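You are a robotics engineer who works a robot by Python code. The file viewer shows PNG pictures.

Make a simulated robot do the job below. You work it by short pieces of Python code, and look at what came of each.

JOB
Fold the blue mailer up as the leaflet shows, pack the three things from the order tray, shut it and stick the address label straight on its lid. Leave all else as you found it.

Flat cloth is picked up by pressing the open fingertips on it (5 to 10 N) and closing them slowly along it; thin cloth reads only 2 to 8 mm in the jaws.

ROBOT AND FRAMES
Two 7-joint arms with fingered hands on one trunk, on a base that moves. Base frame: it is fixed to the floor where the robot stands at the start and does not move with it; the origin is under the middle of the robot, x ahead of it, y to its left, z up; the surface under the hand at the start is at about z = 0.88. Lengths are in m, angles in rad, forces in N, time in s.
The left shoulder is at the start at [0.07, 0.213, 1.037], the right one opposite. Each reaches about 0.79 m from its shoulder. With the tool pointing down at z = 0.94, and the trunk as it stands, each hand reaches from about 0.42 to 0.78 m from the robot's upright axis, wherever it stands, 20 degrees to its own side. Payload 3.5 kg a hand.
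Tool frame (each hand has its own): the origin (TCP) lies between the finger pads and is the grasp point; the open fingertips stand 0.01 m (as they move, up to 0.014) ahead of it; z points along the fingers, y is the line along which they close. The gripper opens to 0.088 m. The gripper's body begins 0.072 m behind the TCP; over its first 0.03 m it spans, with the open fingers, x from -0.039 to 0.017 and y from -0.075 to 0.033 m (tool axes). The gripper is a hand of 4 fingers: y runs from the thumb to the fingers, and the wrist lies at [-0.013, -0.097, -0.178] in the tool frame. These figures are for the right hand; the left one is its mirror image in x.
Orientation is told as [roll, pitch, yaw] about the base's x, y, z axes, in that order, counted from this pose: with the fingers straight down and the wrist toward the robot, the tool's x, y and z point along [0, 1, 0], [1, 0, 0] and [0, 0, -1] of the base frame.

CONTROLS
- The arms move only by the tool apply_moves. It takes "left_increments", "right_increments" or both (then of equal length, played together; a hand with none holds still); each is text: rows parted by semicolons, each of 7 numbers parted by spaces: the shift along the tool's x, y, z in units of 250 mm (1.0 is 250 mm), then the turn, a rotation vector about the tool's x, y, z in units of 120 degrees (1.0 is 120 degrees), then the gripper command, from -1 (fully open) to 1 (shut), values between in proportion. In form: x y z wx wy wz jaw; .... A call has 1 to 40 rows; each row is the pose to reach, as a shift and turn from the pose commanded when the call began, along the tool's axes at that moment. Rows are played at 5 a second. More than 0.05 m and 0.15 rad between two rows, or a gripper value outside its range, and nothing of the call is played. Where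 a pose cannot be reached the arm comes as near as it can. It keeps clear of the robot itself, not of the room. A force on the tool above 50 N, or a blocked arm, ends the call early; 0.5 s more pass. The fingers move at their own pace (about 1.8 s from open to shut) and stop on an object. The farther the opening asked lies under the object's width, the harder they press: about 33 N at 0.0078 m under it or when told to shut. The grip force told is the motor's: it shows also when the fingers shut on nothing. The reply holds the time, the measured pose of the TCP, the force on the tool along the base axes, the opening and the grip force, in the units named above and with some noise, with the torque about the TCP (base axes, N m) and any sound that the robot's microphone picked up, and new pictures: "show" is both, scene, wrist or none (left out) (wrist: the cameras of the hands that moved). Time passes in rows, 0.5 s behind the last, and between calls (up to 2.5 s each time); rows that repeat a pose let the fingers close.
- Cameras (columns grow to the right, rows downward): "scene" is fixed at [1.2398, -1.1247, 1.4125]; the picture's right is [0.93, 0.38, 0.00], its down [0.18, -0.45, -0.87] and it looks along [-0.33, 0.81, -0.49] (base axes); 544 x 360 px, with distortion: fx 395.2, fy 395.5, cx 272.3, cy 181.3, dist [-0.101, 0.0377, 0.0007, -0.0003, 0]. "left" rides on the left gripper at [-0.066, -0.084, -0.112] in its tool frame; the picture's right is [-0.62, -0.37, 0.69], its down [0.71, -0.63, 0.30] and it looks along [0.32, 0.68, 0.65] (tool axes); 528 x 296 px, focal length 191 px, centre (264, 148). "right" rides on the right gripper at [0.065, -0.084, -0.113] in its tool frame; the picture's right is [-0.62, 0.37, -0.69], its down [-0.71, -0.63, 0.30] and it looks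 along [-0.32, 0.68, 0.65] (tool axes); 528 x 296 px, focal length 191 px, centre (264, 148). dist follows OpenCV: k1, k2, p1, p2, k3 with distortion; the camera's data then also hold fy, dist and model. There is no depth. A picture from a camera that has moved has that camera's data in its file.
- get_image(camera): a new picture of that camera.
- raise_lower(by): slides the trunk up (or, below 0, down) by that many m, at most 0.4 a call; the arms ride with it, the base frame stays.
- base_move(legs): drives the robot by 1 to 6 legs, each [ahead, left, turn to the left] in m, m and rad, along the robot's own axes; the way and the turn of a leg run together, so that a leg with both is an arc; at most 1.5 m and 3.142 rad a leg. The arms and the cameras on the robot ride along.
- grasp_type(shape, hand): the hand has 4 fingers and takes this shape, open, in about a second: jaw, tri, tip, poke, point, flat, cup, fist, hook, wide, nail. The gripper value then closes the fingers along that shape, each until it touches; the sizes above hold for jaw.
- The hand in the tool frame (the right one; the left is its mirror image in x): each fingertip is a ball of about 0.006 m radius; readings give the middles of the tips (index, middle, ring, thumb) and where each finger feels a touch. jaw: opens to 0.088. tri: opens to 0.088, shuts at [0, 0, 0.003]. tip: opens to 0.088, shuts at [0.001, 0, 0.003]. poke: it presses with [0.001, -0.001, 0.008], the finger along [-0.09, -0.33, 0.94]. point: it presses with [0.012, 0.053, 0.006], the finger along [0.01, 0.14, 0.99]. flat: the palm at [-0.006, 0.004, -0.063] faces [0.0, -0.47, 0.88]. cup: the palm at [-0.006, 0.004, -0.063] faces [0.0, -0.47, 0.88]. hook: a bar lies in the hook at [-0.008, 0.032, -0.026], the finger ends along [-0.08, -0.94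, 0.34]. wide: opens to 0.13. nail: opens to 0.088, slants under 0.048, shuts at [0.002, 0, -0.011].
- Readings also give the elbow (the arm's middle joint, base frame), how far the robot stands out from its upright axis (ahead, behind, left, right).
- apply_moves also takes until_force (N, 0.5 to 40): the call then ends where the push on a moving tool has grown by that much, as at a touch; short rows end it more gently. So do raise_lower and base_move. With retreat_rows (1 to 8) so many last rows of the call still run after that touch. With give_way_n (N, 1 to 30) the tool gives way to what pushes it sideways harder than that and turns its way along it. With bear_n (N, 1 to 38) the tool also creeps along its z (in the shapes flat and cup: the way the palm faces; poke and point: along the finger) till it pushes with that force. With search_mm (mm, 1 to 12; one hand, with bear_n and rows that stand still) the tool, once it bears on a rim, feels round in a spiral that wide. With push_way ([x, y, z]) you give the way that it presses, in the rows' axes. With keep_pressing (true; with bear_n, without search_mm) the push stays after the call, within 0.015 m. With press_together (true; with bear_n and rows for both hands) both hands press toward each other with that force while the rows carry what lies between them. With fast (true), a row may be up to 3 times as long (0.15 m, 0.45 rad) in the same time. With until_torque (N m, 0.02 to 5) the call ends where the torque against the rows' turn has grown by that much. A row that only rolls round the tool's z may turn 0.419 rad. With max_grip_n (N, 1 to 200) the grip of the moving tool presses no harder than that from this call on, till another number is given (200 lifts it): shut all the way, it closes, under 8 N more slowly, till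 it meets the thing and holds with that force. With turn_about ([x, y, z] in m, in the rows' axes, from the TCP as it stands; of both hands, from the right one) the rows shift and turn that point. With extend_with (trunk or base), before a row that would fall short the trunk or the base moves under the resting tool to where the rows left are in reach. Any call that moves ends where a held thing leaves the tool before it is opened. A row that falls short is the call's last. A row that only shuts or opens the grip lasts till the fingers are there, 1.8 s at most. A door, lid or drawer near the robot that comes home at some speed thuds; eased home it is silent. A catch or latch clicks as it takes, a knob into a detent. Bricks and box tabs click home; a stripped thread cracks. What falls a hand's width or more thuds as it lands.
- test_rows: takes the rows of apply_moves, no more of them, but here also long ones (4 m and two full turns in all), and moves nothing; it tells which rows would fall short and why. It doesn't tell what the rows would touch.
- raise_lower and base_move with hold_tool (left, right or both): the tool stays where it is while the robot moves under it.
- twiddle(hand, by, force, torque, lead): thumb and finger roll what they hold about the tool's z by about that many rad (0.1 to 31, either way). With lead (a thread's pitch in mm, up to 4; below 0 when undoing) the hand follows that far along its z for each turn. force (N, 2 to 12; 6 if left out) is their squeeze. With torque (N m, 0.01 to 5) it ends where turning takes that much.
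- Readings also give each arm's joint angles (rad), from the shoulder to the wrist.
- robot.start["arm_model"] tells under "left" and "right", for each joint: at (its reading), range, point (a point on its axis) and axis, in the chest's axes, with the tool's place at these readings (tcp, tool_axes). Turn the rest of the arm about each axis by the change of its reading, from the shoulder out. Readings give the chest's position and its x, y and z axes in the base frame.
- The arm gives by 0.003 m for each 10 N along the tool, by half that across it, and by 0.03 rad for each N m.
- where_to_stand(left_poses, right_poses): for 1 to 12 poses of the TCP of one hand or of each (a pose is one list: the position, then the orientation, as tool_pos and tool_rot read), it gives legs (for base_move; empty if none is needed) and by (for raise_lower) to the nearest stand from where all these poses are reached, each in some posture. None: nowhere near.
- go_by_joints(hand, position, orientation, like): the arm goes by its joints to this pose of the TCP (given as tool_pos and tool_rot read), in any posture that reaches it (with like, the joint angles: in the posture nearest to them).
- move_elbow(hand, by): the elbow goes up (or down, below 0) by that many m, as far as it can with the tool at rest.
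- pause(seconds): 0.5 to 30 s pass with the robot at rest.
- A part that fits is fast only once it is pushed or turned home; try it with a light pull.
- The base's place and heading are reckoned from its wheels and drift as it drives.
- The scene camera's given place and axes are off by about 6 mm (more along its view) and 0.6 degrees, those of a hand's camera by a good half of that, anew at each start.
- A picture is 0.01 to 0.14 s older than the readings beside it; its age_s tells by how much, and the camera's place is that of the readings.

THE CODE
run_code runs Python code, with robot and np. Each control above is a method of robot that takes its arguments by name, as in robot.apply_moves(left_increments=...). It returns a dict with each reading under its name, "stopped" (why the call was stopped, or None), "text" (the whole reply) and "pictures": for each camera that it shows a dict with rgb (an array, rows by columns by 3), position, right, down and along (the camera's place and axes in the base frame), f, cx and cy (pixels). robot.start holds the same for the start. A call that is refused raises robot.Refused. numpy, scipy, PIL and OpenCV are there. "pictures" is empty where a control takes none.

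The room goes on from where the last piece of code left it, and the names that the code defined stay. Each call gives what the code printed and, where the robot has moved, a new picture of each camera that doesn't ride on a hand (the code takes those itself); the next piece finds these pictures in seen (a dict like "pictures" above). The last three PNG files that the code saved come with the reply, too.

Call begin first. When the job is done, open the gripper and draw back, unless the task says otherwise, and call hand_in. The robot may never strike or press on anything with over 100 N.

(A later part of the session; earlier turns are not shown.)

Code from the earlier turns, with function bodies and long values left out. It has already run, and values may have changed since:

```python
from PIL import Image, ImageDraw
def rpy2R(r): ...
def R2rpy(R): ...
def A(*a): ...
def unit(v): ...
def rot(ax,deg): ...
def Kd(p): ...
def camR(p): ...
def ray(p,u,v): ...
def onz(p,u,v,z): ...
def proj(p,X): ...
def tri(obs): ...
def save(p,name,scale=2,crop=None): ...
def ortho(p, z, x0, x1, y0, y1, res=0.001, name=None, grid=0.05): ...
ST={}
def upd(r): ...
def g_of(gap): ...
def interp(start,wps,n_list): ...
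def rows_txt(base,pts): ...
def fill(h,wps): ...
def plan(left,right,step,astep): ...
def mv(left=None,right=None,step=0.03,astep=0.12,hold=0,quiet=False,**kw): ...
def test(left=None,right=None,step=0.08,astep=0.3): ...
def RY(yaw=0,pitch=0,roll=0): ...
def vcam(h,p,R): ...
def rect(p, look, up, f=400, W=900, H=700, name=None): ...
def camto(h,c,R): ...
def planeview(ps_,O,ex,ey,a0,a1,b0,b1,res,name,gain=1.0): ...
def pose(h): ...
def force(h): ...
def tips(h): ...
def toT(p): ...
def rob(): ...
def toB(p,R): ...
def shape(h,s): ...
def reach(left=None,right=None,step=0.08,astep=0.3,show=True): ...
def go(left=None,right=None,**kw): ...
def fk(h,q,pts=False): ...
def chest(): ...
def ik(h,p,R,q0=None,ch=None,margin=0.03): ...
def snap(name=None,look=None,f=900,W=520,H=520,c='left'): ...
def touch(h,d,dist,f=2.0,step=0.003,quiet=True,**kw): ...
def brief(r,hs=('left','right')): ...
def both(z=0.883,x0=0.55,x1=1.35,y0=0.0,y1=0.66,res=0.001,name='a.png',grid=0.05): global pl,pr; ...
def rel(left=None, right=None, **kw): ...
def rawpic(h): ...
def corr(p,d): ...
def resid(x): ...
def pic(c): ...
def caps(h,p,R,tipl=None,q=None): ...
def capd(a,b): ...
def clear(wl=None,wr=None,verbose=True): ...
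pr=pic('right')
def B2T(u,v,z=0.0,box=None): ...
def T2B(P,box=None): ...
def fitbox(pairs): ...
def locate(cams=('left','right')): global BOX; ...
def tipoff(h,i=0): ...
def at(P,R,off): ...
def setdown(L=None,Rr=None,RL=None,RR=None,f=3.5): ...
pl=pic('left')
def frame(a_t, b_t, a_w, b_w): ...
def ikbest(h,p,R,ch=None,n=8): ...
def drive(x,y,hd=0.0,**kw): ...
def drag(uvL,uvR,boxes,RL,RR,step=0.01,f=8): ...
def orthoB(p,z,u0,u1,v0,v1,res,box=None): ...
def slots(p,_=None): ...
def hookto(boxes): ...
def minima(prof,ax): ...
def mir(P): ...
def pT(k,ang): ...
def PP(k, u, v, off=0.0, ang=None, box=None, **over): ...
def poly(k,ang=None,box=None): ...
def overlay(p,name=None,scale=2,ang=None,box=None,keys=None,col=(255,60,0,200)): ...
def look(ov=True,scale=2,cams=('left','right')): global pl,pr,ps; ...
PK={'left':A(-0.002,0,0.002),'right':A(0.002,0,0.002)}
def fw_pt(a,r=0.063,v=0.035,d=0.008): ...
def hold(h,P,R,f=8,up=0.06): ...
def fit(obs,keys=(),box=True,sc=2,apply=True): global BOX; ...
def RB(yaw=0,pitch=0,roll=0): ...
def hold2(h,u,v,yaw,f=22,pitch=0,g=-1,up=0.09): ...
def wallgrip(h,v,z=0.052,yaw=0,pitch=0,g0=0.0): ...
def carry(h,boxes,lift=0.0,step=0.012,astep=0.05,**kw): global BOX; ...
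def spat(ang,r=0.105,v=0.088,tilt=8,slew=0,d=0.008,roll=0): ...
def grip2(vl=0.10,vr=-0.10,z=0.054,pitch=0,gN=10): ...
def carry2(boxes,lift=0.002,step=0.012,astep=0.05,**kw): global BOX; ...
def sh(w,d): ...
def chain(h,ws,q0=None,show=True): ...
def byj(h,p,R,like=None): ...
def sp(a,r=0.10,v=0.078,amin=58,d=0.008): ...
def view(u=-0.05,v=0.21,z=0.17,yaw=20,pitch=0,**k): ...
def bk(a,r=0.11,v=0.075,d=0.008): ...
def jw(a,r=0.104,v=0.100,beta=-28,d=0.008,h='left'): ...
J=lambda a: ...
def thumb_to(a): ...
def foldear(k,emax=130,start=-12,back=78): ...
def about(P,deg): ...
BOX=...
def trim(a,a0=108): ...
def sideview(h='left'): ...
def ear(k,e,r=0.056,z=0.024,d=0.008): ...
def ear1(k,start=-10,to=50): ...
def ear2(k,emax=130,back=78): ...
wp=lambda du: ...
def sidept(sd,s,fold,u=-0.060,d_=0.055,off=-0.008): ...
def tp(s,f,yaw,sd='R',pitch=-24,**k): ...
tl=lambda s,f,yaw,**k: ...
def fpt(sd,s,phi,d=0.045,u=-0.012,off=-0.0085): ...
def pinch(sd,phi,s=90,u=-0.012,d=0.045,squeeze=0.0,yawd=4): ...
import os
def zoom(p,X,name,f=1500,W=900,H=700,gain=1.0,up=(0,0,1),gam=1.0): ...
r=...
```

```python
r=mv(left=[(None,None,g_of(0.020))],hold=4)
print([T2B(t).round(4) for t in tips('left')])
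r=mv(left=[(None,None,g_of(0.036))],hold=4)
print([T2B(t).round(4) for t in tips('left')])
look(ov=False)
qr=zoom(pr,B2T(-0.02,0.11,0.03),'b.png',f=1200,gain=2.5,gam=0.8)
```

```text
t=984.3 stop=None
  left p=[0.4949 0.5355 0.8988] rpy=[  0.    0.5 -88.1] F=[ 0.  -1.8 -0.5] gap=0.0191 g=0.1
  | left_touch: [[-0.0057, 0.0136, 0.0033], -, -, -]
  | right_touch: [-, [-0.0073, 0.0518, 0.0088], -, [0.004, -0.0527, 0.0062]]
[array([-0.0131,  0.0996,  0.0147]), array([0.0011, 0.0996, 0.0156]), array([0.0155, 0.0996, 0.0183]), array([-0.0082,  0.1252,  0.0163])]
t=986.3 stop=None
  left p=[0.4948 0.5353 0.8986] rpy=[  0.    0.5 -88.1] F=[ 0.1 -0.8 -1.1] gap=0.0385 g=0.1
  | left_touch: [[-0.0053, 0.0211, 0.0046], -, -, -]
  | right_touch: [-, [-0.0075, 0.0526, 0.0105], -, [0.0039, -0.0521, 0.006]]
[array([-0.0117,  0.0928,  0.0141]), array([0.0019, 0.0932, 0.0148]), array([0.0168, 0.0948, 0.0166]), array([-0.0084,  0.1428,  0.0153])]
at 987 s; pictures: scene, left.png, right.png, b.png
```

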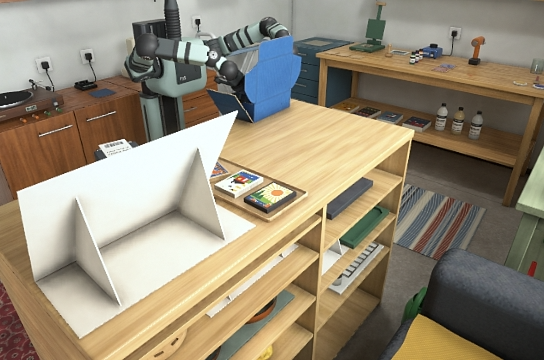

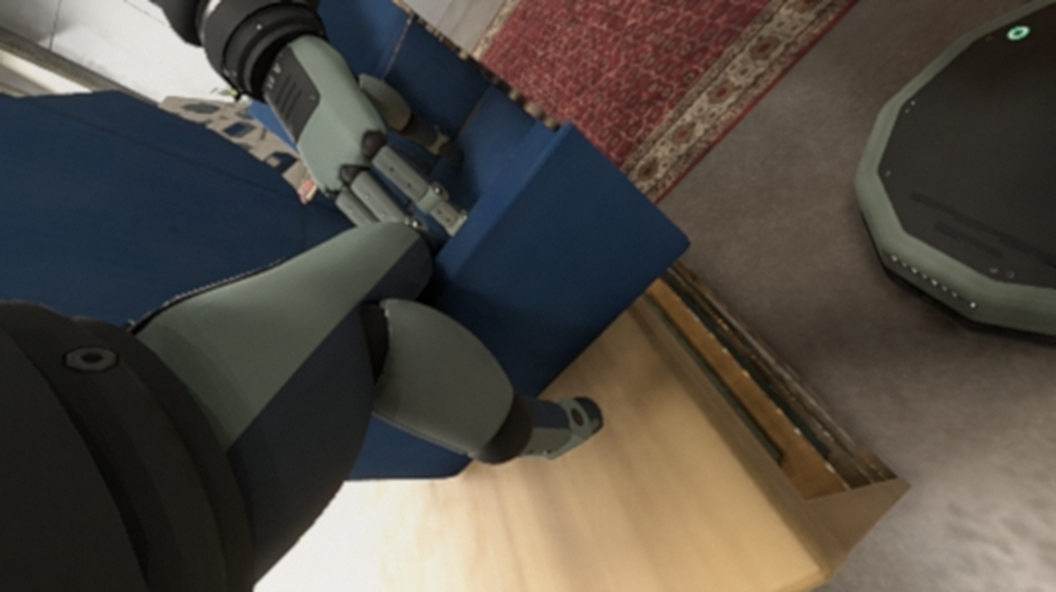

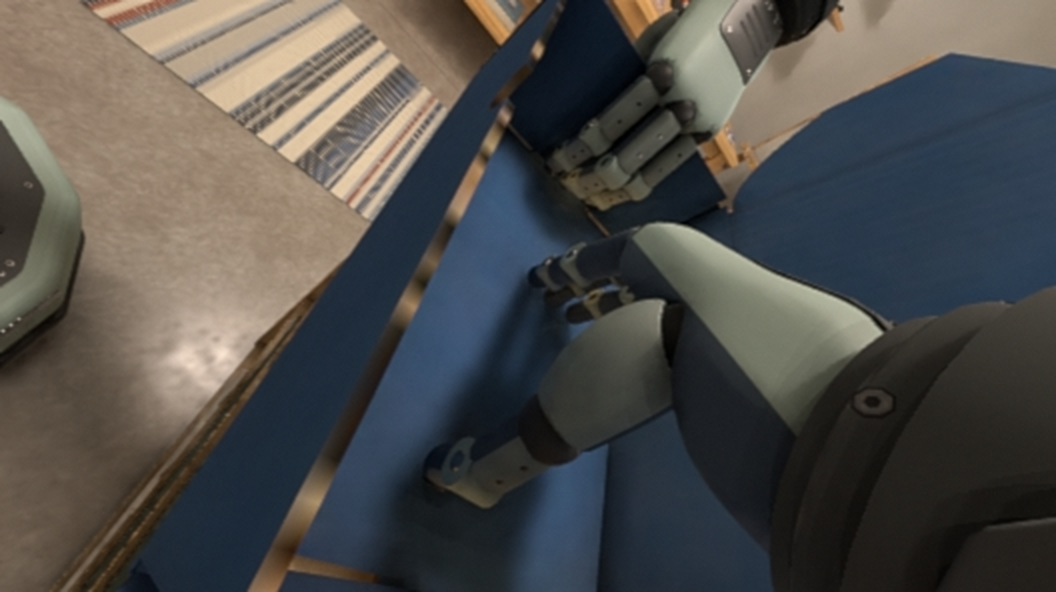

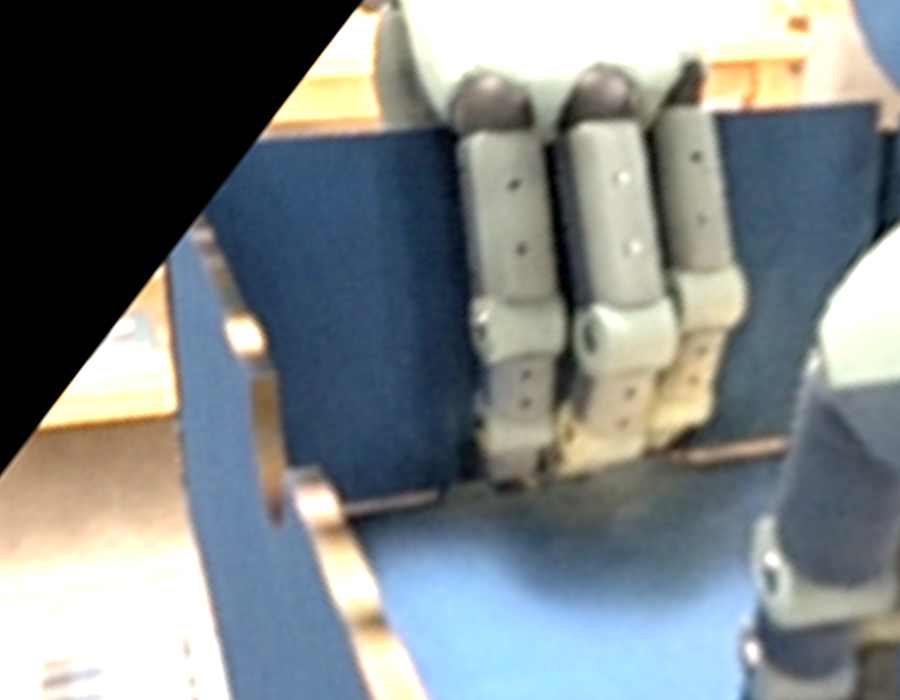

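View /workdir/runs/start0/l1.png

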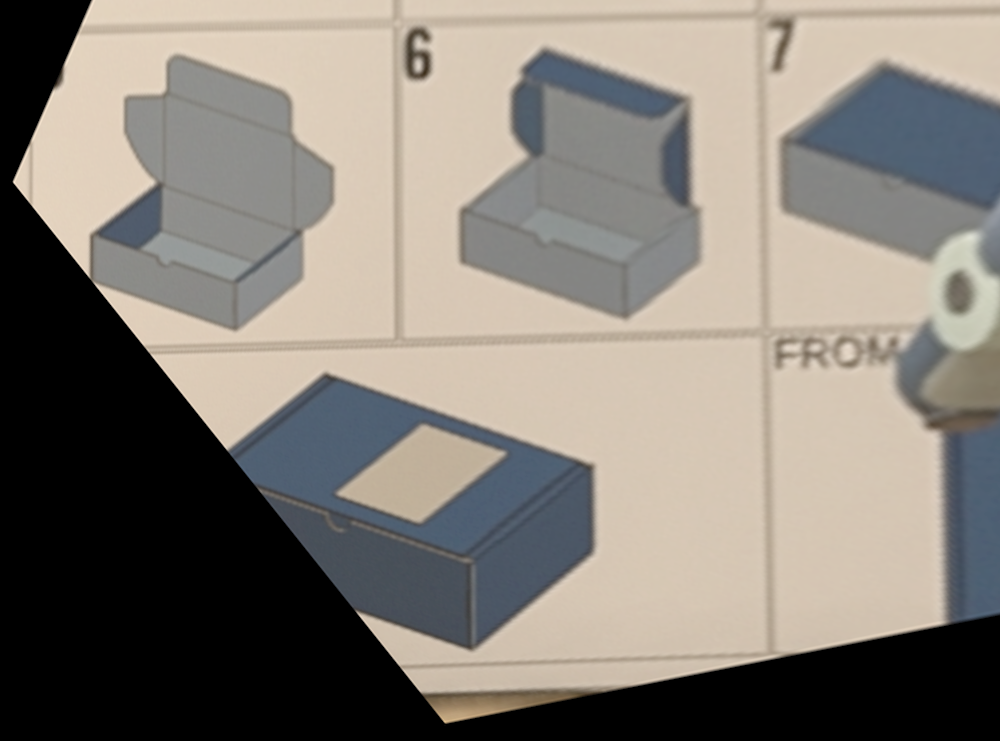

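View /workdir/runs/start0/l2.png

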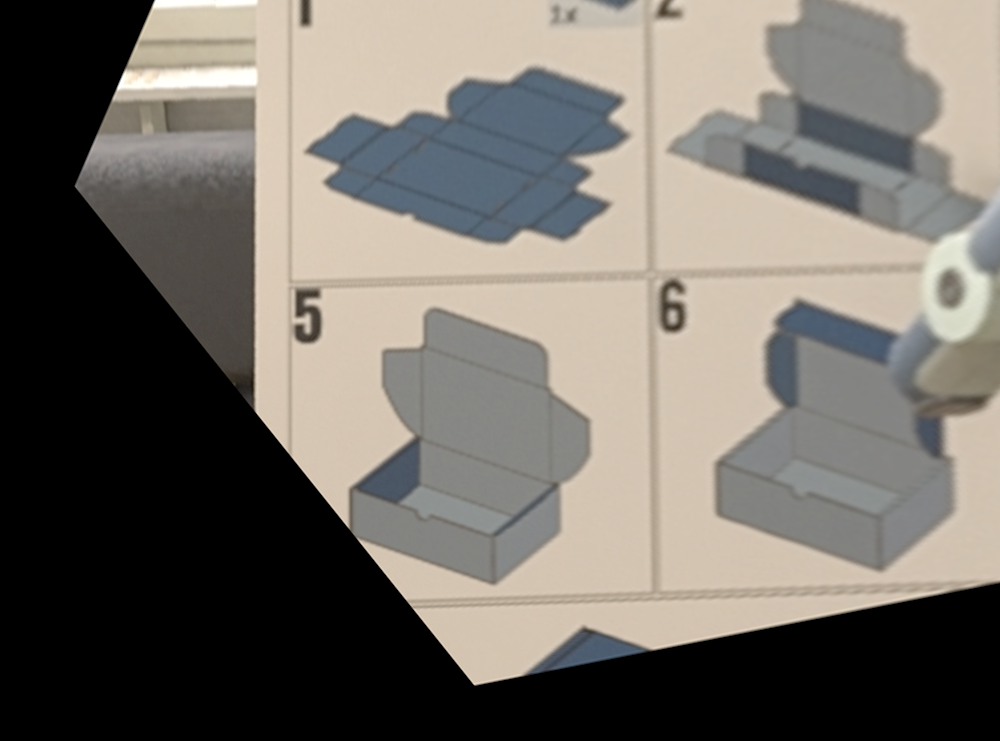

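```python
def snd(r):
    for l in r['text'].split('\n'):
        k=l.split(':')[0]
        if not (k.startswith(('left','right','clock','trunk','robot x','stands','chest','stopped'))): print('  !!',l)
_upd0=upd
def upd(r):
    _upd0(r)
    if 'text' in r and 'clock' in r: snd(r)
    return r
for i in range(8):
    r=rel(left=(0,0.003,0),hold=2,quiet=True)
    print([T2B(t).round(4) for t in tips('left')][:3], force('left').round(1),force('right').round(1))
    if force('left')[1]<-9: break
look(ov=False)
qr=zoom(pr,B2T(-0.02,0.11,0.03),'b.png',f=1200,gain=2.5,gam=0.8)
```

```text
[array([-0.0135,  0.0982,  0.012 ]), array([0.0008, 0.0994, 0.0103]), array([0.0153, 0.0991, 0.0143])] [-0.6 -2.3  2.2] [ 0.6  0.4 18.2]
[array([-0.0128,  0.0998,  0.012 ]), array([0.0014, 0.101 , 0.0103]), array([0.016 , 0.1008, 0.0143])] [ 1.1 -4.4  2.7] [-0.5  1.7 20.1]
[array([-0.0122,  0.1018,  0.0127]), array([0.0012, 0.1016, 0.0122]), array([0.0157, 0.1023, 0.015 ])] [ 1.7 -8.4  3.9] [ 0.6  3.6 19.6]
[array([-0.0121,  0.1031,  0.0123]), array([0.0015, 0.1035, 0.0131]), array([0.0156, 0.1047, 0.0138])] [  1.1 -12.9   1.8] [ 1.3  4.1 20.2]
at 994 s; pictures: scene, left.png, right.png, b.png
```

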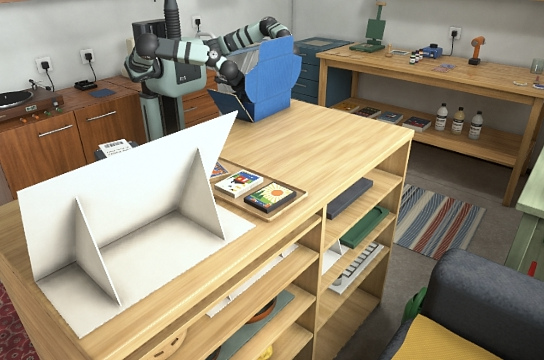

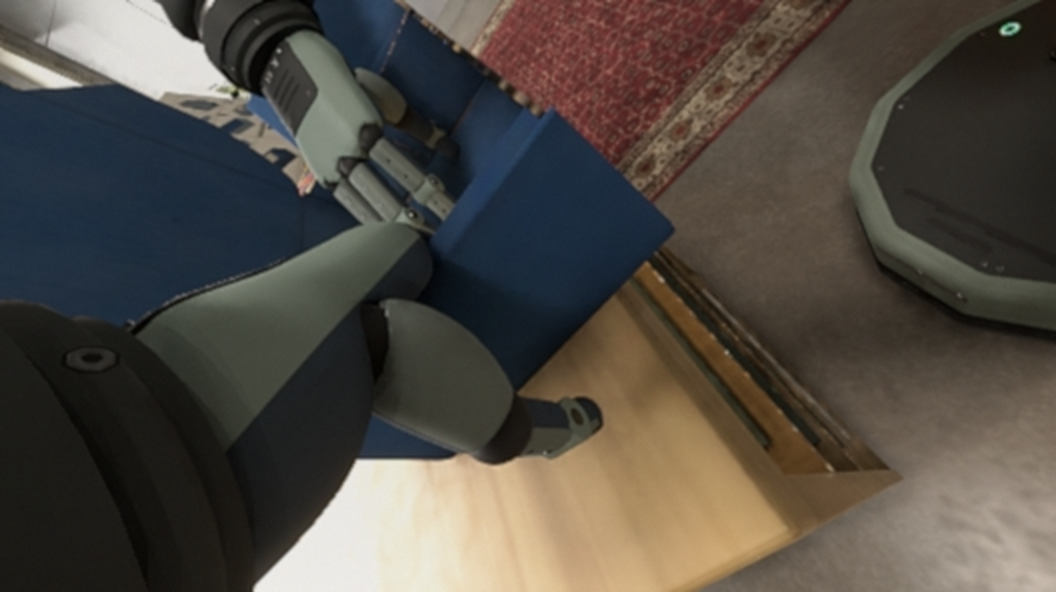

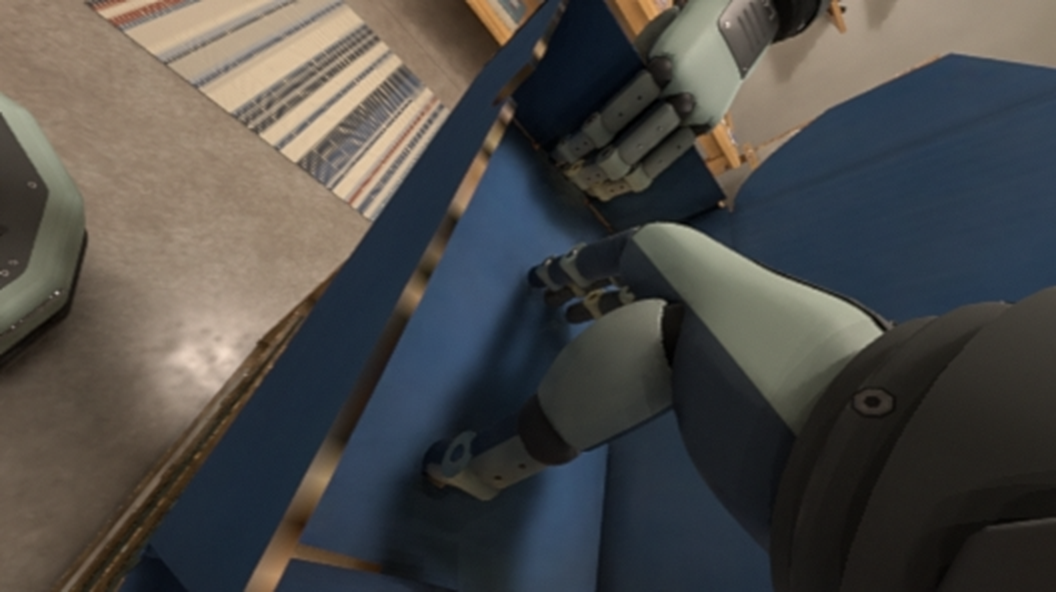

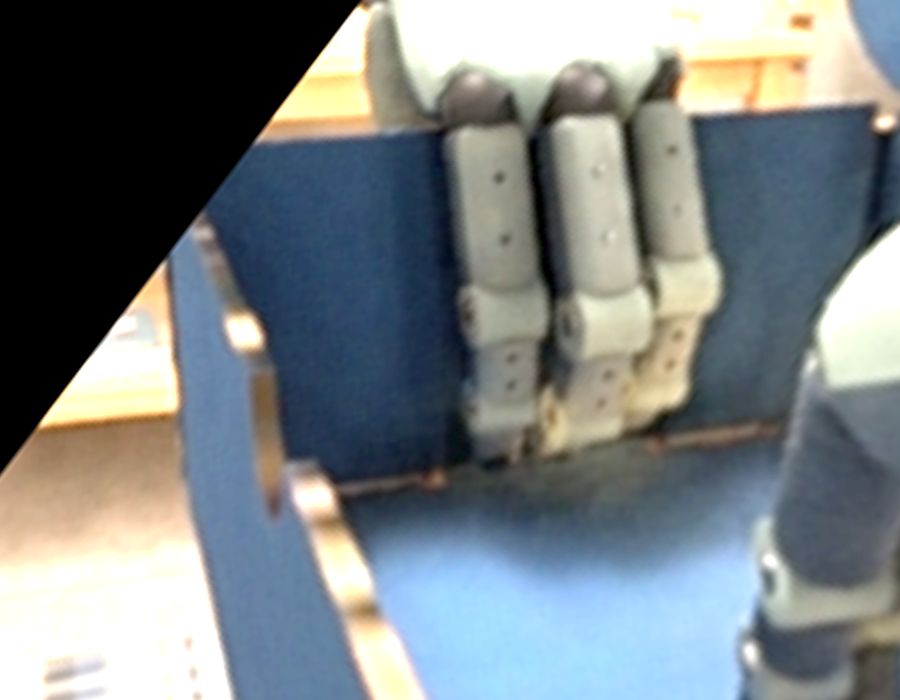

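```python
def rep():
    print([T2B(t).round(4) for t in tips('left')][:3], force('left').round(1),force('right').round(1))
for d in (0.002,0.002,0.002,0.002):
    r=rel(left=(0,0,d),hold=2,quiet=True); rep()
    if force('left')[2]<-6: break
look(ov=False)
qr=zoom(pr,B2T(-0.02,0.11,0.03),'a.png',f=1200,gain=2.5,gam=0.8)
for d in [-0.002]*8:
    r=rel(left=(0,0,d),hold=2,quiet=True); rep()
    if force('left')[2]>10: break
look(ov=False)
qr=zoom(pr,B2T(-0.02,0.11,0.03),'b.png',f=1200,gain=2.5,gam=0.8)
os.remove('right.png')
```

```text
[array([-0.0128,  0.1058,  0.0131]), array([0.0017, 0.1057, 0.0132]), array([0.0151, 0.1059, 0.0168])] [-0.2 -8.3 -2.1] [ 0.1  5.2 19. ]
[array([-0.0131,  0.1058,  0.0134]), array([0.0012, 0.1056, 0.0129]), array([0.0148, 0.1059, 0.0171])] [  0.2 -10.   -2.8] [-0.5  3.5 19.5]
[array([-0.0129,  0.108 ,  0.0137]), array([0.0012, 0.1069, 0.0142]), array([0.0153, 0.1075, 0.0172])] [ 1.1 -9.2 -5.3] [-0.9  4.4 19.5]
[array([-0.0114,  0.1056,  0.0165]), array([0.0027, 0.1045, 0.0171]), array([0.0168, 0.1051, 0.0201])] [  0.2 -10.3  -4.4] [-0.6  4.9 19.2]
[array([-0.0112,  0.1054,  0.0162]), array([0.0028, 0.1043, 0.0167]), array([0.0165, 0.1057, 0.0191])] [-1.2 -9.7 -2.4] [-1.1  3.8 19.8]
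[array([-0.0118,  0.1058,  0.0137]), array([0.0022, 0.1046, 0.0143]), array([0.0159, 0.1061, 0.0167])] [-2.  -9.3  0.3] [ 0.   4.3 20. ]
[array([-0.0128,  0.106 ,  0.0138]), array([0.0011, 0.1063, 0.0136]), array([0.0148, 0.106 , 0.0174])] [-0.9 -9.2  1.6] [ 0.5  5.2 20.1]
[array([-0.0141,  0.1055,  0.014 ]), array([-0.0003,  0.1056,  0.0137]), array([0.0154, 0.1053, 0.0165])] [-1.  -8.8  5.1] [ 0.1  4.3 19. ]
[array([-0.0123,  0.1054,  0.0134]), array([0.0015, 0.1055, 0.0131]), array([0.0161, 0.1063, 0.0166])] [-1.2 -7.9  7. ] [-0.6  5.3 18.5]
[array([-0.0136,  0.1052,  0.013 ]), array([0.0021, 0.1054, 0.0124]), array([0.0152, 0.1055, 0.0152])] [ 0.9 -8.1  9.7] [-0.3  4.6 19.2]
[array([-0.0127,  0.1042,  0.0114]), array([0.0012, 0.105 , 0.0112]), array([0.0152, 0.1054, 0.0147])] [ 0.2 -7.3 10.5] [-0.8  4.  18.4]
at 1008 s; pictures: scene, a.png, left.png, b.png
```

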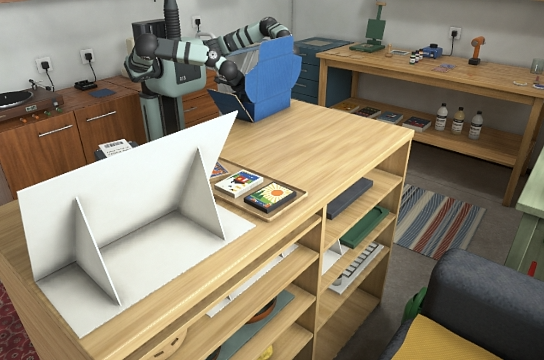

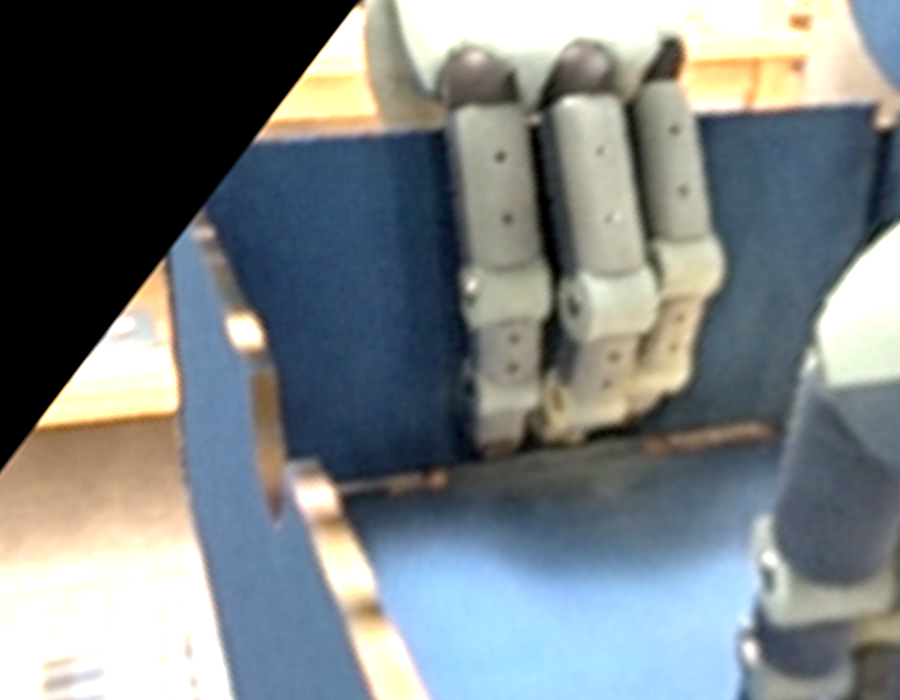

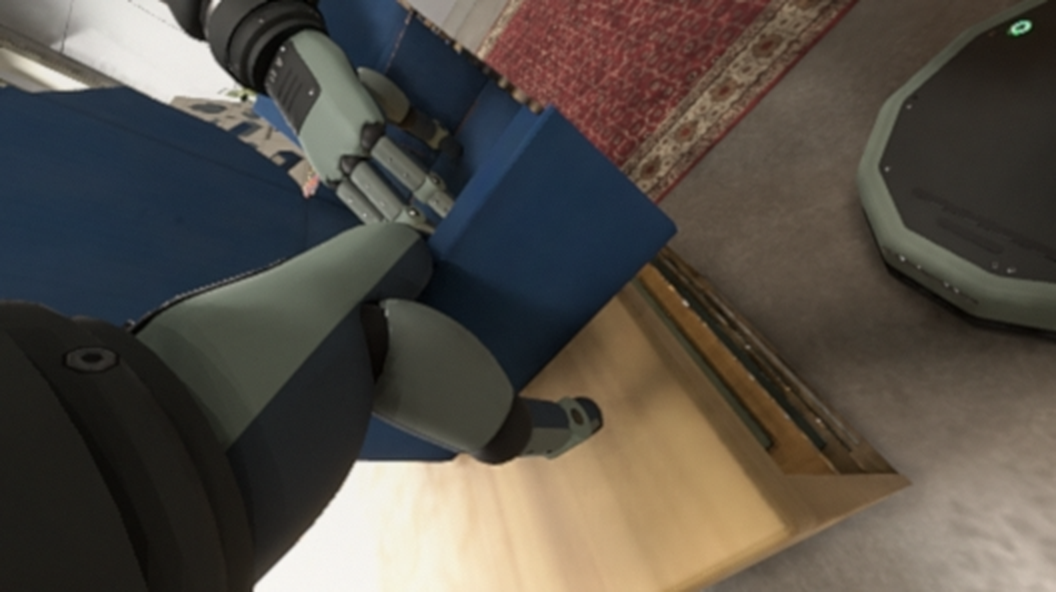

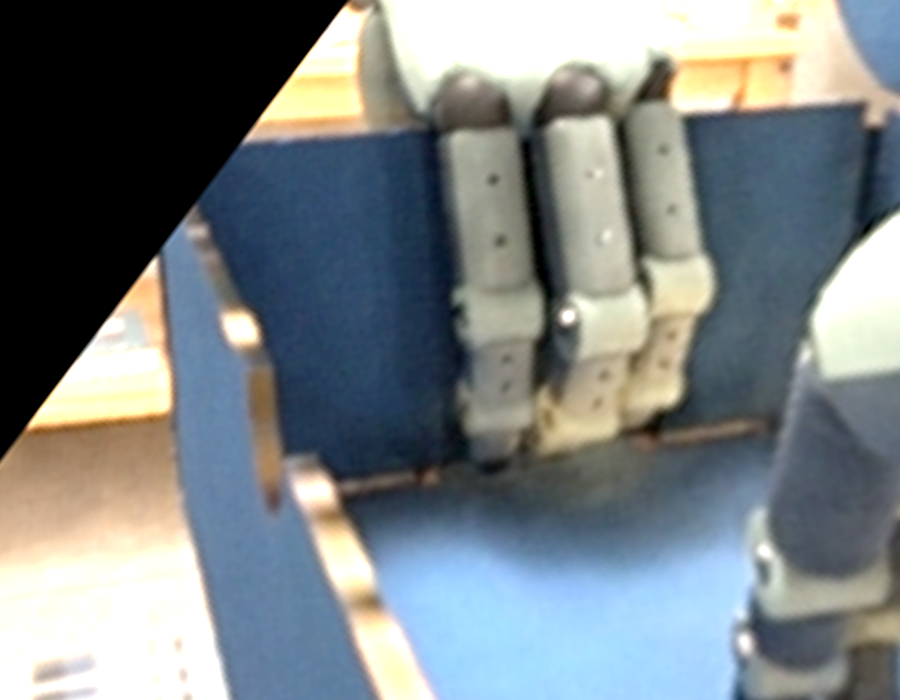

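```python
r=rel(left=(0,0,0.006),hold=1,quiet=True); rep()
for i in range(4):
    r=rel(left=(0,-0.004,0),hold=2,quiet=True); rep(); print(r.get('left_touch'))
look(ov=False)
qr=zoom(pr,B2T(-0.02,0.11,0.03),'b.png',f=1200,gain=2.5,gam=0.8)
```

```text
[array([-0.0119,  0.1041,  0.0124]), array([0.002 , 0.1049, 0.0131]), array([0.0169, 0.1051, 0.0156])] [ 0.8 -9.9  2.6] [-1.3  6.  19.5]
[array([-0.0128,  0.1046,  0.0124]), array([0.001 , 0.1042, 0.0131]), array([0.0152, 0.1043, 0.016 ])] [-0.1 -3.7  2.3] [-0.7  3.9 19.3]
[[-0.0059, 0.0189, 0.0043], [0.0086, 0.0188, 0.0029], [0.0229, 0.0196, -0.0005], None]
[array([-0.0119,  0.1036,  0.0128]), array([0.003 , 0.1037, 0.0125]), array([0.0159, 0.1043, 0.0148])] [-1.   0.6  1. ] [-1.   1.9 19.3]
[None, [0.0097, 0.0173, 0.0029], None, None]
[array([-0.0122,  0.0974,  0.0092]), array([0.002 , 0.0966, 0.0106]), array([0.0163, 0.0982, 0.0132])] [ 0.1 -0.6  0.7] [-0.2  2.9 19.5]
[[-0.0047, 0.0188, 0.0048], [0.0085, 0.0189, 0.0048], None, None]
[array([-0.0126,  0.0929,  0.0113]), array([0.0019, 0.0938, 0.0102]), array([0.015 , 0.0949, 0.014 ])] [-0.7 -0.5  0.5] [-1.   2.6 19.5]
[None, [0.0102, 0.0191, 0.0048], None, None]
at 1016 s; pictures: scene, left.png, right.png, b.png
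```

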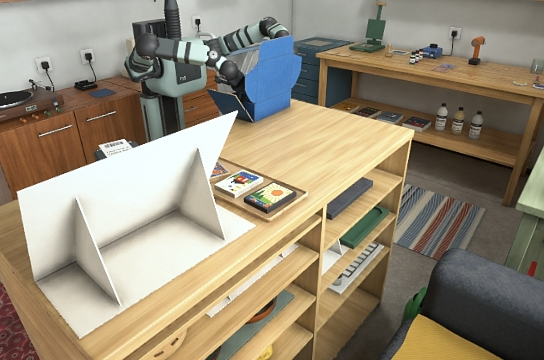

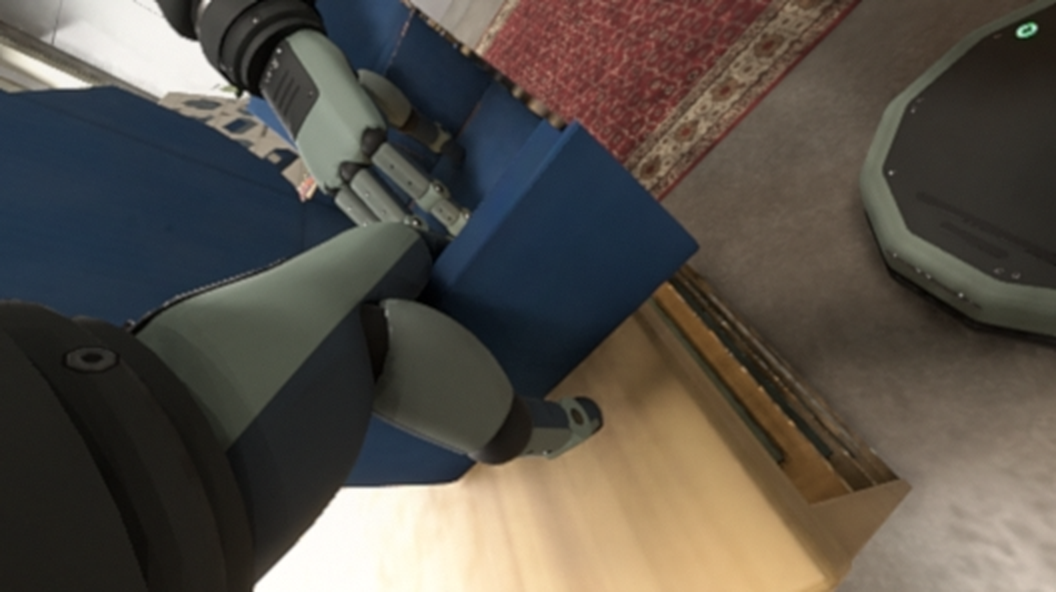

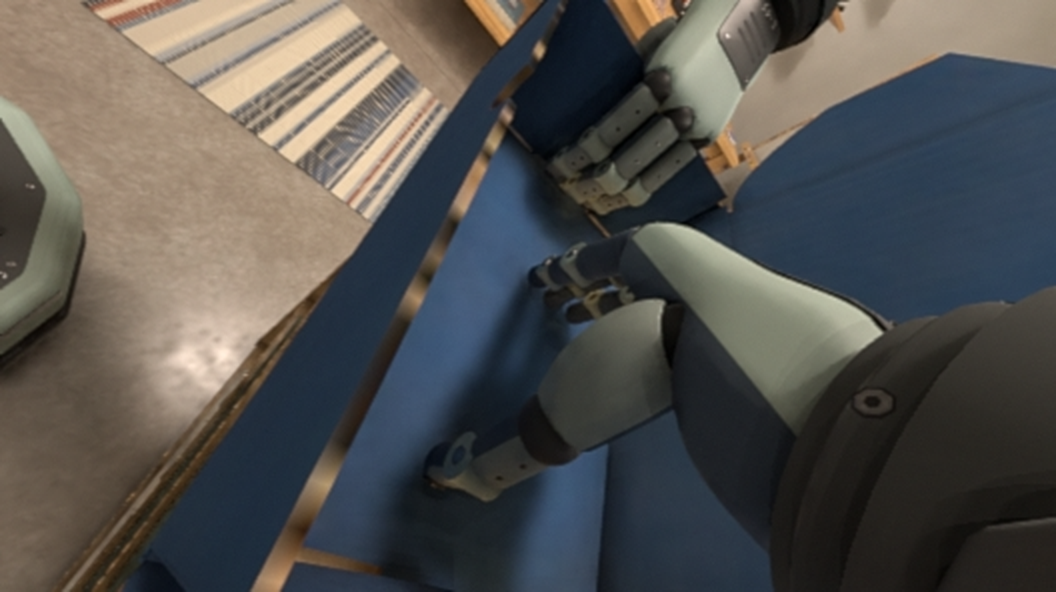

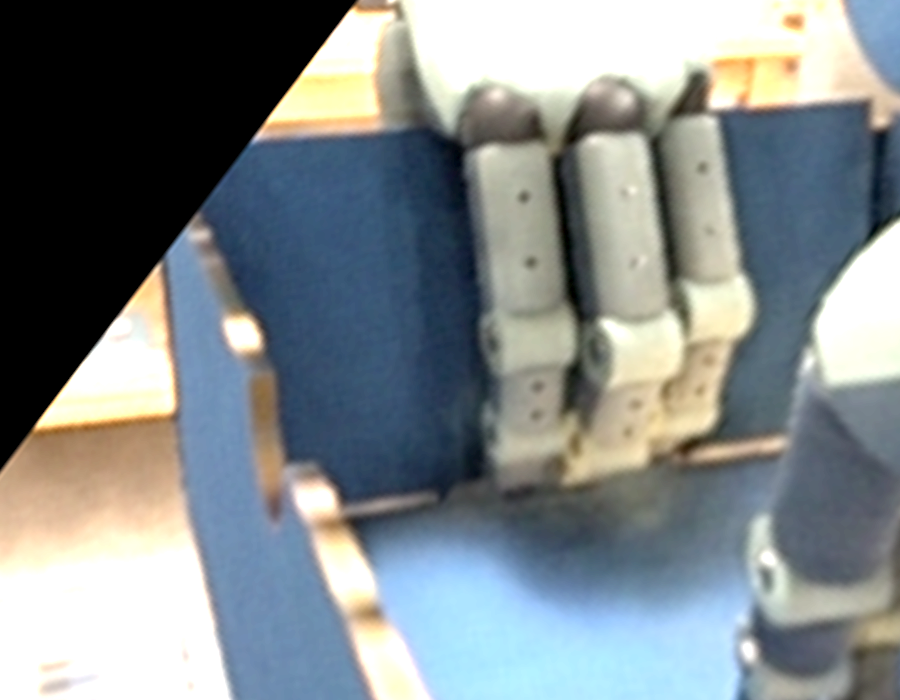

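```python
R=RB(-89,0)
print(T2B(pose('left')[0]))
r=go(left=[(B2T(-0.008,0.1140,0.024),R,g_of(0.036))],step=0.004,hold=1)
r=mv(left=[(None,None,1.0)],hold=6,max_grip_n=25)
rep(); print(T2B(tips('left')[3]))
r=rel(right=(0,0,0.03),step=0.005,hold=1)
rep()
look()
```

```text
[-0.0087  0.1175  0.0145]
t=1019.1 stop=None
  left p=[0.495  0.5309 0.904 ] rpy=[  0.1  -0.2 -88.6] F=[-0.9 -0.4 -0.7] gap=0.0361 g=0.1
  | left_touch: [-, [0.0095, 0.0186, 0.0058], -, -]
  | right_touch: [-, [-0.0067, 0.0531, 0.0088], -, [0.0036, -0.051, 0.0068]]
t=1022.4 stop=None
  left p=[0.4958 0.5349 0.9018] rpy=[ -0.1  -0.1 -88.2] F=[0.2 7.1 0.6] gap=0.0128 g=25.6
  | left_touch: [[-0.005, 0.0111, 0.0015], [0.009, 0.0101, 0.0017], [0.0227, 0.0113, -0.0002], [-0.0011, 0.0008, 0.0007]]
  | right_touch: [-, [-0.0068, 0.0511, 0.0111], -, [0.0026, -0.0524, 0.0068]]
[array([-0.0116,  0.1038,  0.0194]), array([0.0022, 0.1047, 0.0203]), array([0.0161, 0.1037, 0.0219])] [0.2 7.1 0.6] [-1.3 -1.9 20.9]
[-0.0077  0.121   0.0205]
t=1024.6 stop=None
  right p=[0.4984 0.3777 0.9087] rpy=[ 0.1  0.  78.9] F=[-0.3  0.6  0.1] gap=0.0833 g=0.1
  | left_touch: [[-0.0043, 0.0125, 0.0025], [0.0092, 0.0118, 0.0023], [0.0229, 0.0109, -0.0011], [-0.0006, 0.0032, 0.0015]]
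[array([-0.0101,  0.0995,  0.0214]), array([0.0036, 0.0985, 0.0218]), array([0.0172, 0.0996, 0.0247])] [-0.5 -0.7 -0.7] [-0.3  0.6  0.1]
at 1025 s; pictures: scene, left.png, right.png
```

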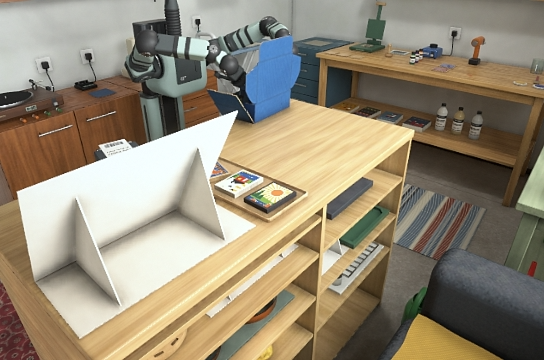

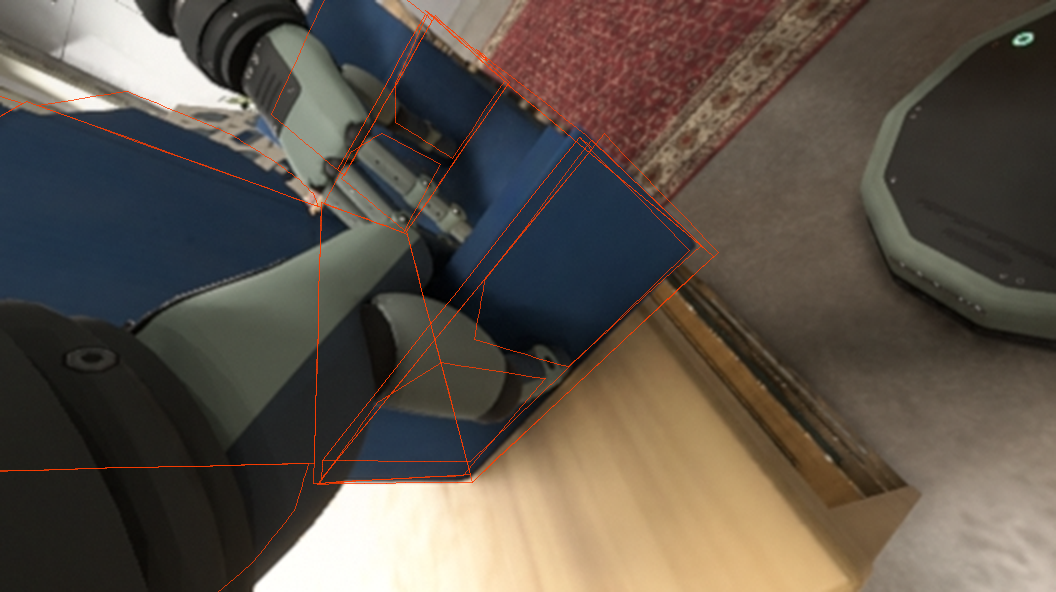

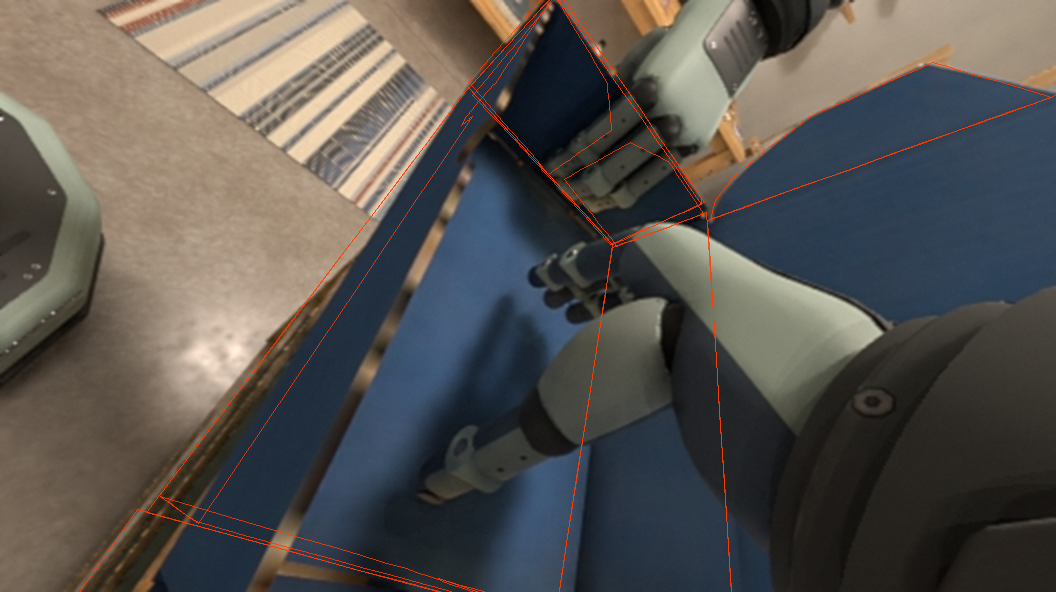

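```python
BOX=BOX+A(0.0005,-0.0065,0)
q=zoom(pl,B2T(-0.06,0.113,0.065),'a.png',f=1600,gain=2.2,gam=0.8)
print(T2B(pl['position']))
I=Image.fromarray(q['rgb']); d=ImageDraw.Draw(I)
for r_,c in ((60,'red'),(90,'yellow'),(120,'lime')):
    for u in(-0.07,-0.03):
        pts=[PP('sL',u,0.118+0.04,-0.00125,sL=90),PP('sL',u,0.191,-0.00125,sL=90),PP('rL',u,0.191,-0.00125,sL=90,rL=r_),PP('rL',u,0.198,-0.00125,sL=90,rL=r_),PP('iL',u,0.198,-0.00125,sL=90,rL=r_,iL=180-r_)]
        d.line([tuple(x) for x in proj(q,pts)],fill=c)
I.save('b.png')
```

```text
[-0.0696  0.2043  0.1334]
at 1025 s; pictures: a.png, b.png
```

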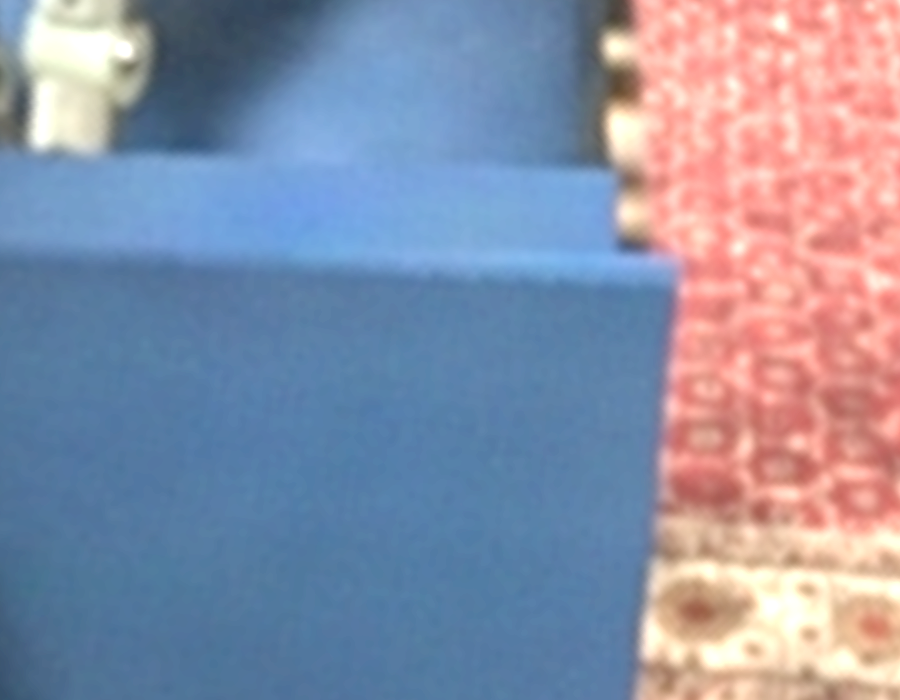

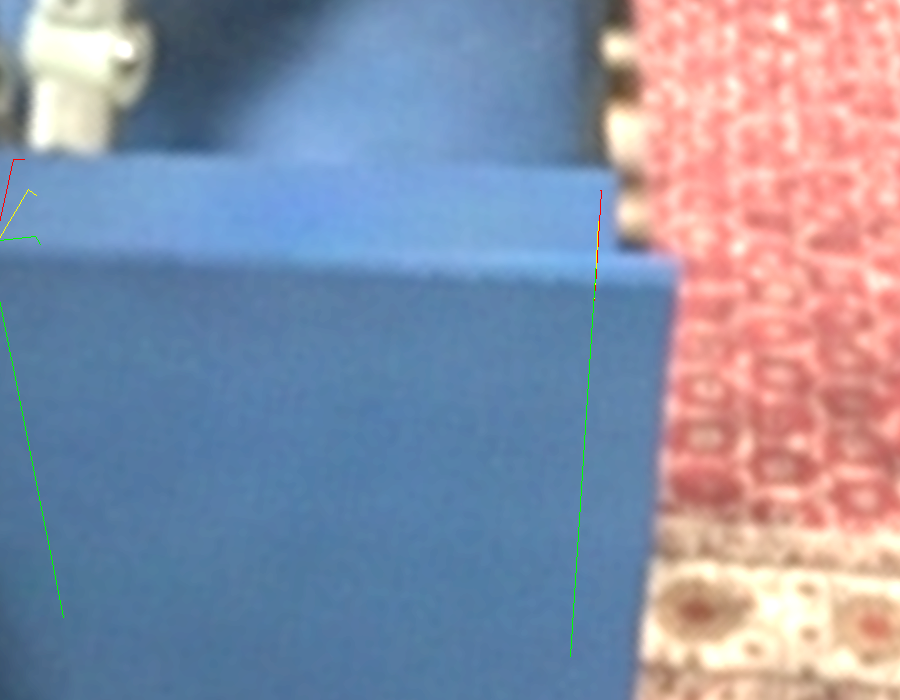

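```python
JS=[[0.005,0.006,0.003],[-0.009,0.006,0.003],[-0.023,0.006,0],[0,-0.007,0.003]]
old=ST['right_fingertips']; ST['right_fingertips']=JS
for yaw,pit,roll in((0,-20,0),(20,-20,0),(40,-20,0),(60,-20,0),(60,-10,0),(80,-20,0),(80,-30,0),(30,-10,0),(45,-15,0)):
    R=RB(yaw,pit,roll); w=at(B2T(-0.055,0.111,0.079),R,A(0.0,0.0,0.008))
    print(yaw,pit); clear(None,w)
ST['right_fingertips']=old
```

```text
0 -20
left ik err 0.0000 q [ 2.1   0.58  1.08  1.45  0.75 -0.8  -1.9 ] lowest 0.056 th1
right ik err 0.0000 q [ 2.52 -0.27  1.2   1.74  1.22  0.11  0.42] lowest 0.103 th1
hand-hand [(np.float64(0.007), 'palm1', 'f0a'), (np.float64(0.008), 'palm1', 'f0b'), (np.float64(0.011), 'palm1', 'f1b')]
20 -20
left ik err 0.0000 q [ 2.1   0.58  1.08  1.45  0.75 -0.8  -1.9 ] lowest 0.056 th1
right ik err 0.0000 q [2.42 0.   1.23 1.91 0.99 0.31 0.05] lowest 0.103 th1
hand-hand [(np.float64(0.007), 'palm1', 'f2b'), (np.float64(0.008), 'palm1', 'f1a'), (np.float64(0.008), 'palm1', 'f1b')]
40 -20
left ik err 0.0000 q [ 2.1   0.58  1.08  1.45  0.75 -0.8  -1.9 ] lowest 0.056 th1
right ik err 0.0000 q [ 2.28  0.25  1.24  1.96  0.68  0.29 -0.49] lowest 0.103 th1
hand-hand [(np.float64(0.001), 'palm1', 'f2b'), (np.float64(0.003), 'palm1', 'f2a'), (np.float64(0.006), 'palm1', 'f1a')]
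60 -20
left ik err 0.0000 q [ 2.1   0.58  1.08  1.45  0.75 -0.8  -1.9 ] lowest 0.056 th1
right ik err 0.0000 q [ 2.17  0.39  1.23  1.87  0.43  0.03 -0.95] lowest 0.103 th1
hand-hand [(np.float64(-0.002), 'palm1', 'f2b'), (np.float64(-0.001), 'palm1', 'f2a'), (np.float64(0.007), 'palm1', 'f1a')]
60 -10
left ik err 0.0000 q [ 2.1   0.58  1.08  1.45  0.75 -0.8  -1.9 ] lowest 0.056 th1
right ik err 0.0000 q [ 2.23  0.27  1.23  1.73  0.56 -0.17 -0.9 ] lowest 0.112 th1
hand-hand [(np.float64(-0.007), 'palm1', 'f2a'), (np.float64(-0.007), 'palm1', 'f2b'), (np.float64(0.001), 'th1', 'f2a')]
80 -20
left ik err 0.0000 q [ 2.1   0.58  1.08  1.45  0.75 -0.8  -1.9 ] lowest 0.056 th1
right ik err 0.0000 q [ 2.07  0.4   1.24  1.68  0.31 -0.37 -1.27] lowest 0.103 th1
hand-hand [(np.float64(-0.002), 'palm1', 'f2b'), (np.float64(-0.001), 'palm1', 'f2a'), (np.float64(0.004), 'th1', 'f2a')]
80 -30
left ik err 0.0000 q [ 2.1   0.58  1.08  1.45  0.75 -0.8  -1.9 ] lowest 0.056 th1
right ik err 0.0000 q [ 1.98  0.49  1.25  1.76  0.15 -0.28 -1.33] lowest 0.093 th1
hand-hand [(np.float64(-0.001), 'palm1', 'f2b'), (np.float64(0.004), 'palm1', 'f2a'), (np.float64(0.011), 'f0a', 'f2b')]
30 -10
left ik err 0.0000 q [ 2.1   0.58  1.08  1.45  0.75 -0.8  -1.9 ] lowest 0.056 th1
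right ik err 0.0000 q [ 2.37  0.09  1.24  1.8   0.86  0.07 -0.28] lowest 0.112 th1
hand-hand [(np.float64(-0.002), 'palm1', 'f2b'), (np.float64(-0.002), 'palm1', 'f2a'), (np.float64(-0.002), 'palm1', 'f1a')]
45 -15
left ik err 0.0000 q [ 2.1   0.58  1.08  1.45  0.75 -0.8  -1.9 ] lowest 0.056 th1
right ik err 0.0000 q [ 2.28  0.25  1.24  1.87  0.65  0.12 -0.6 ] lowest 0.108 th1
hand-hand [(np.float64(-0.003), 'palm1', 'f2b'), (np.float64(-0.002), 'palm1', 'f2a'), (np.float64(0.003), 'palm1', 'f1a')]
at 1025 s; pictures: none, as the robot has not moved
```

```python
print(PK)
go(right=[(B2T(-0.02,-0.03,0.11),RB(70,0)),(B2T(-0.07,0.0,0.14),RB(25,-25))],quiet=True)
r=shape('right','poke'); print(r['right_fingertips'])
R=RB(10,-25)
w=at(B2T(-0.062,0.1115,0.10),R,PK['right']); clear(None,w); clear(None,at(B2T(-0.062,0.1115,0.075),R,PK['right']))
r=go(right=[sh(w,(-0.02,-0.04,0.01)),w],step=0.015,hold=2,until_force=4)
print([T2B(t).round(4) for t in tips('right')])
look()
```

```text
{'left': array([-0.002,  0.   ,  0.002]), 'right': array([0.002, 0.   , 0.002])}
[[0.0017, 0.006, 0.0044], [-0.0082, -0.0029, -0.0346], [-0.0207, -0.0061, -0.0426], [0.009, 0.0015, -0.0337]]
left ik err 0.0000 q [ 2.1   0.58  1.08  1.45  0.75 -0.8  -1.9 ] lowest 0.056 th1
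right ik err 0.0000 q [ 2.51 -0.14  1.25  1.9   1.17  0.3   0.33] lowest 0.114 th1
hand-hand [(np.float64(0.021), 'palm1', 'f0b'), (np.float64(0.023), 'palm1', 'f0a'), (np.float64(0.026), 'palm1', 'f1a')]
left ik err 0.0000 q [ 2.1   0.58  1.08  1.45  0.75 -0.8  -1.9 ] lowest 0.056 th1
right ik err 0.0000 q [ 2.46 -0.17  1.22  1.92  1.18  0.36  0.38] lowest 0.089 th1
hand-hand [(np.float64(0.013), 'palm1', 'f1a'), (np.float64(0.013), 'palm1', 'f0a'), (np.float64(0.014), 'palm1', 'f1b')]
t=1034.8 stop=None
  right p=[0.4423 0.5188 0.9841] rpy=[  0.1 -25.   10.3] F=[-0.  -0.3  1.5] gap=0.0005 g=0.2
  | left_touch: [[-0.0057, 0.0125, 0.0033], [0.0088, 0.0109, 0.0002], [0.0226, 0.01, -0.0012], [0.0002, 0.0021, 0.0009]]
[array([-0.0586,  0.111 ,  0.1013]), array([-0.0795,  0.0988,  0.1368]), array([-0.0829,  0.0842,  0.1427]), array([-0.077 ,  0.1114,  0.1333])]
at 1035 s; pictures: scene, left.png, right.png
```

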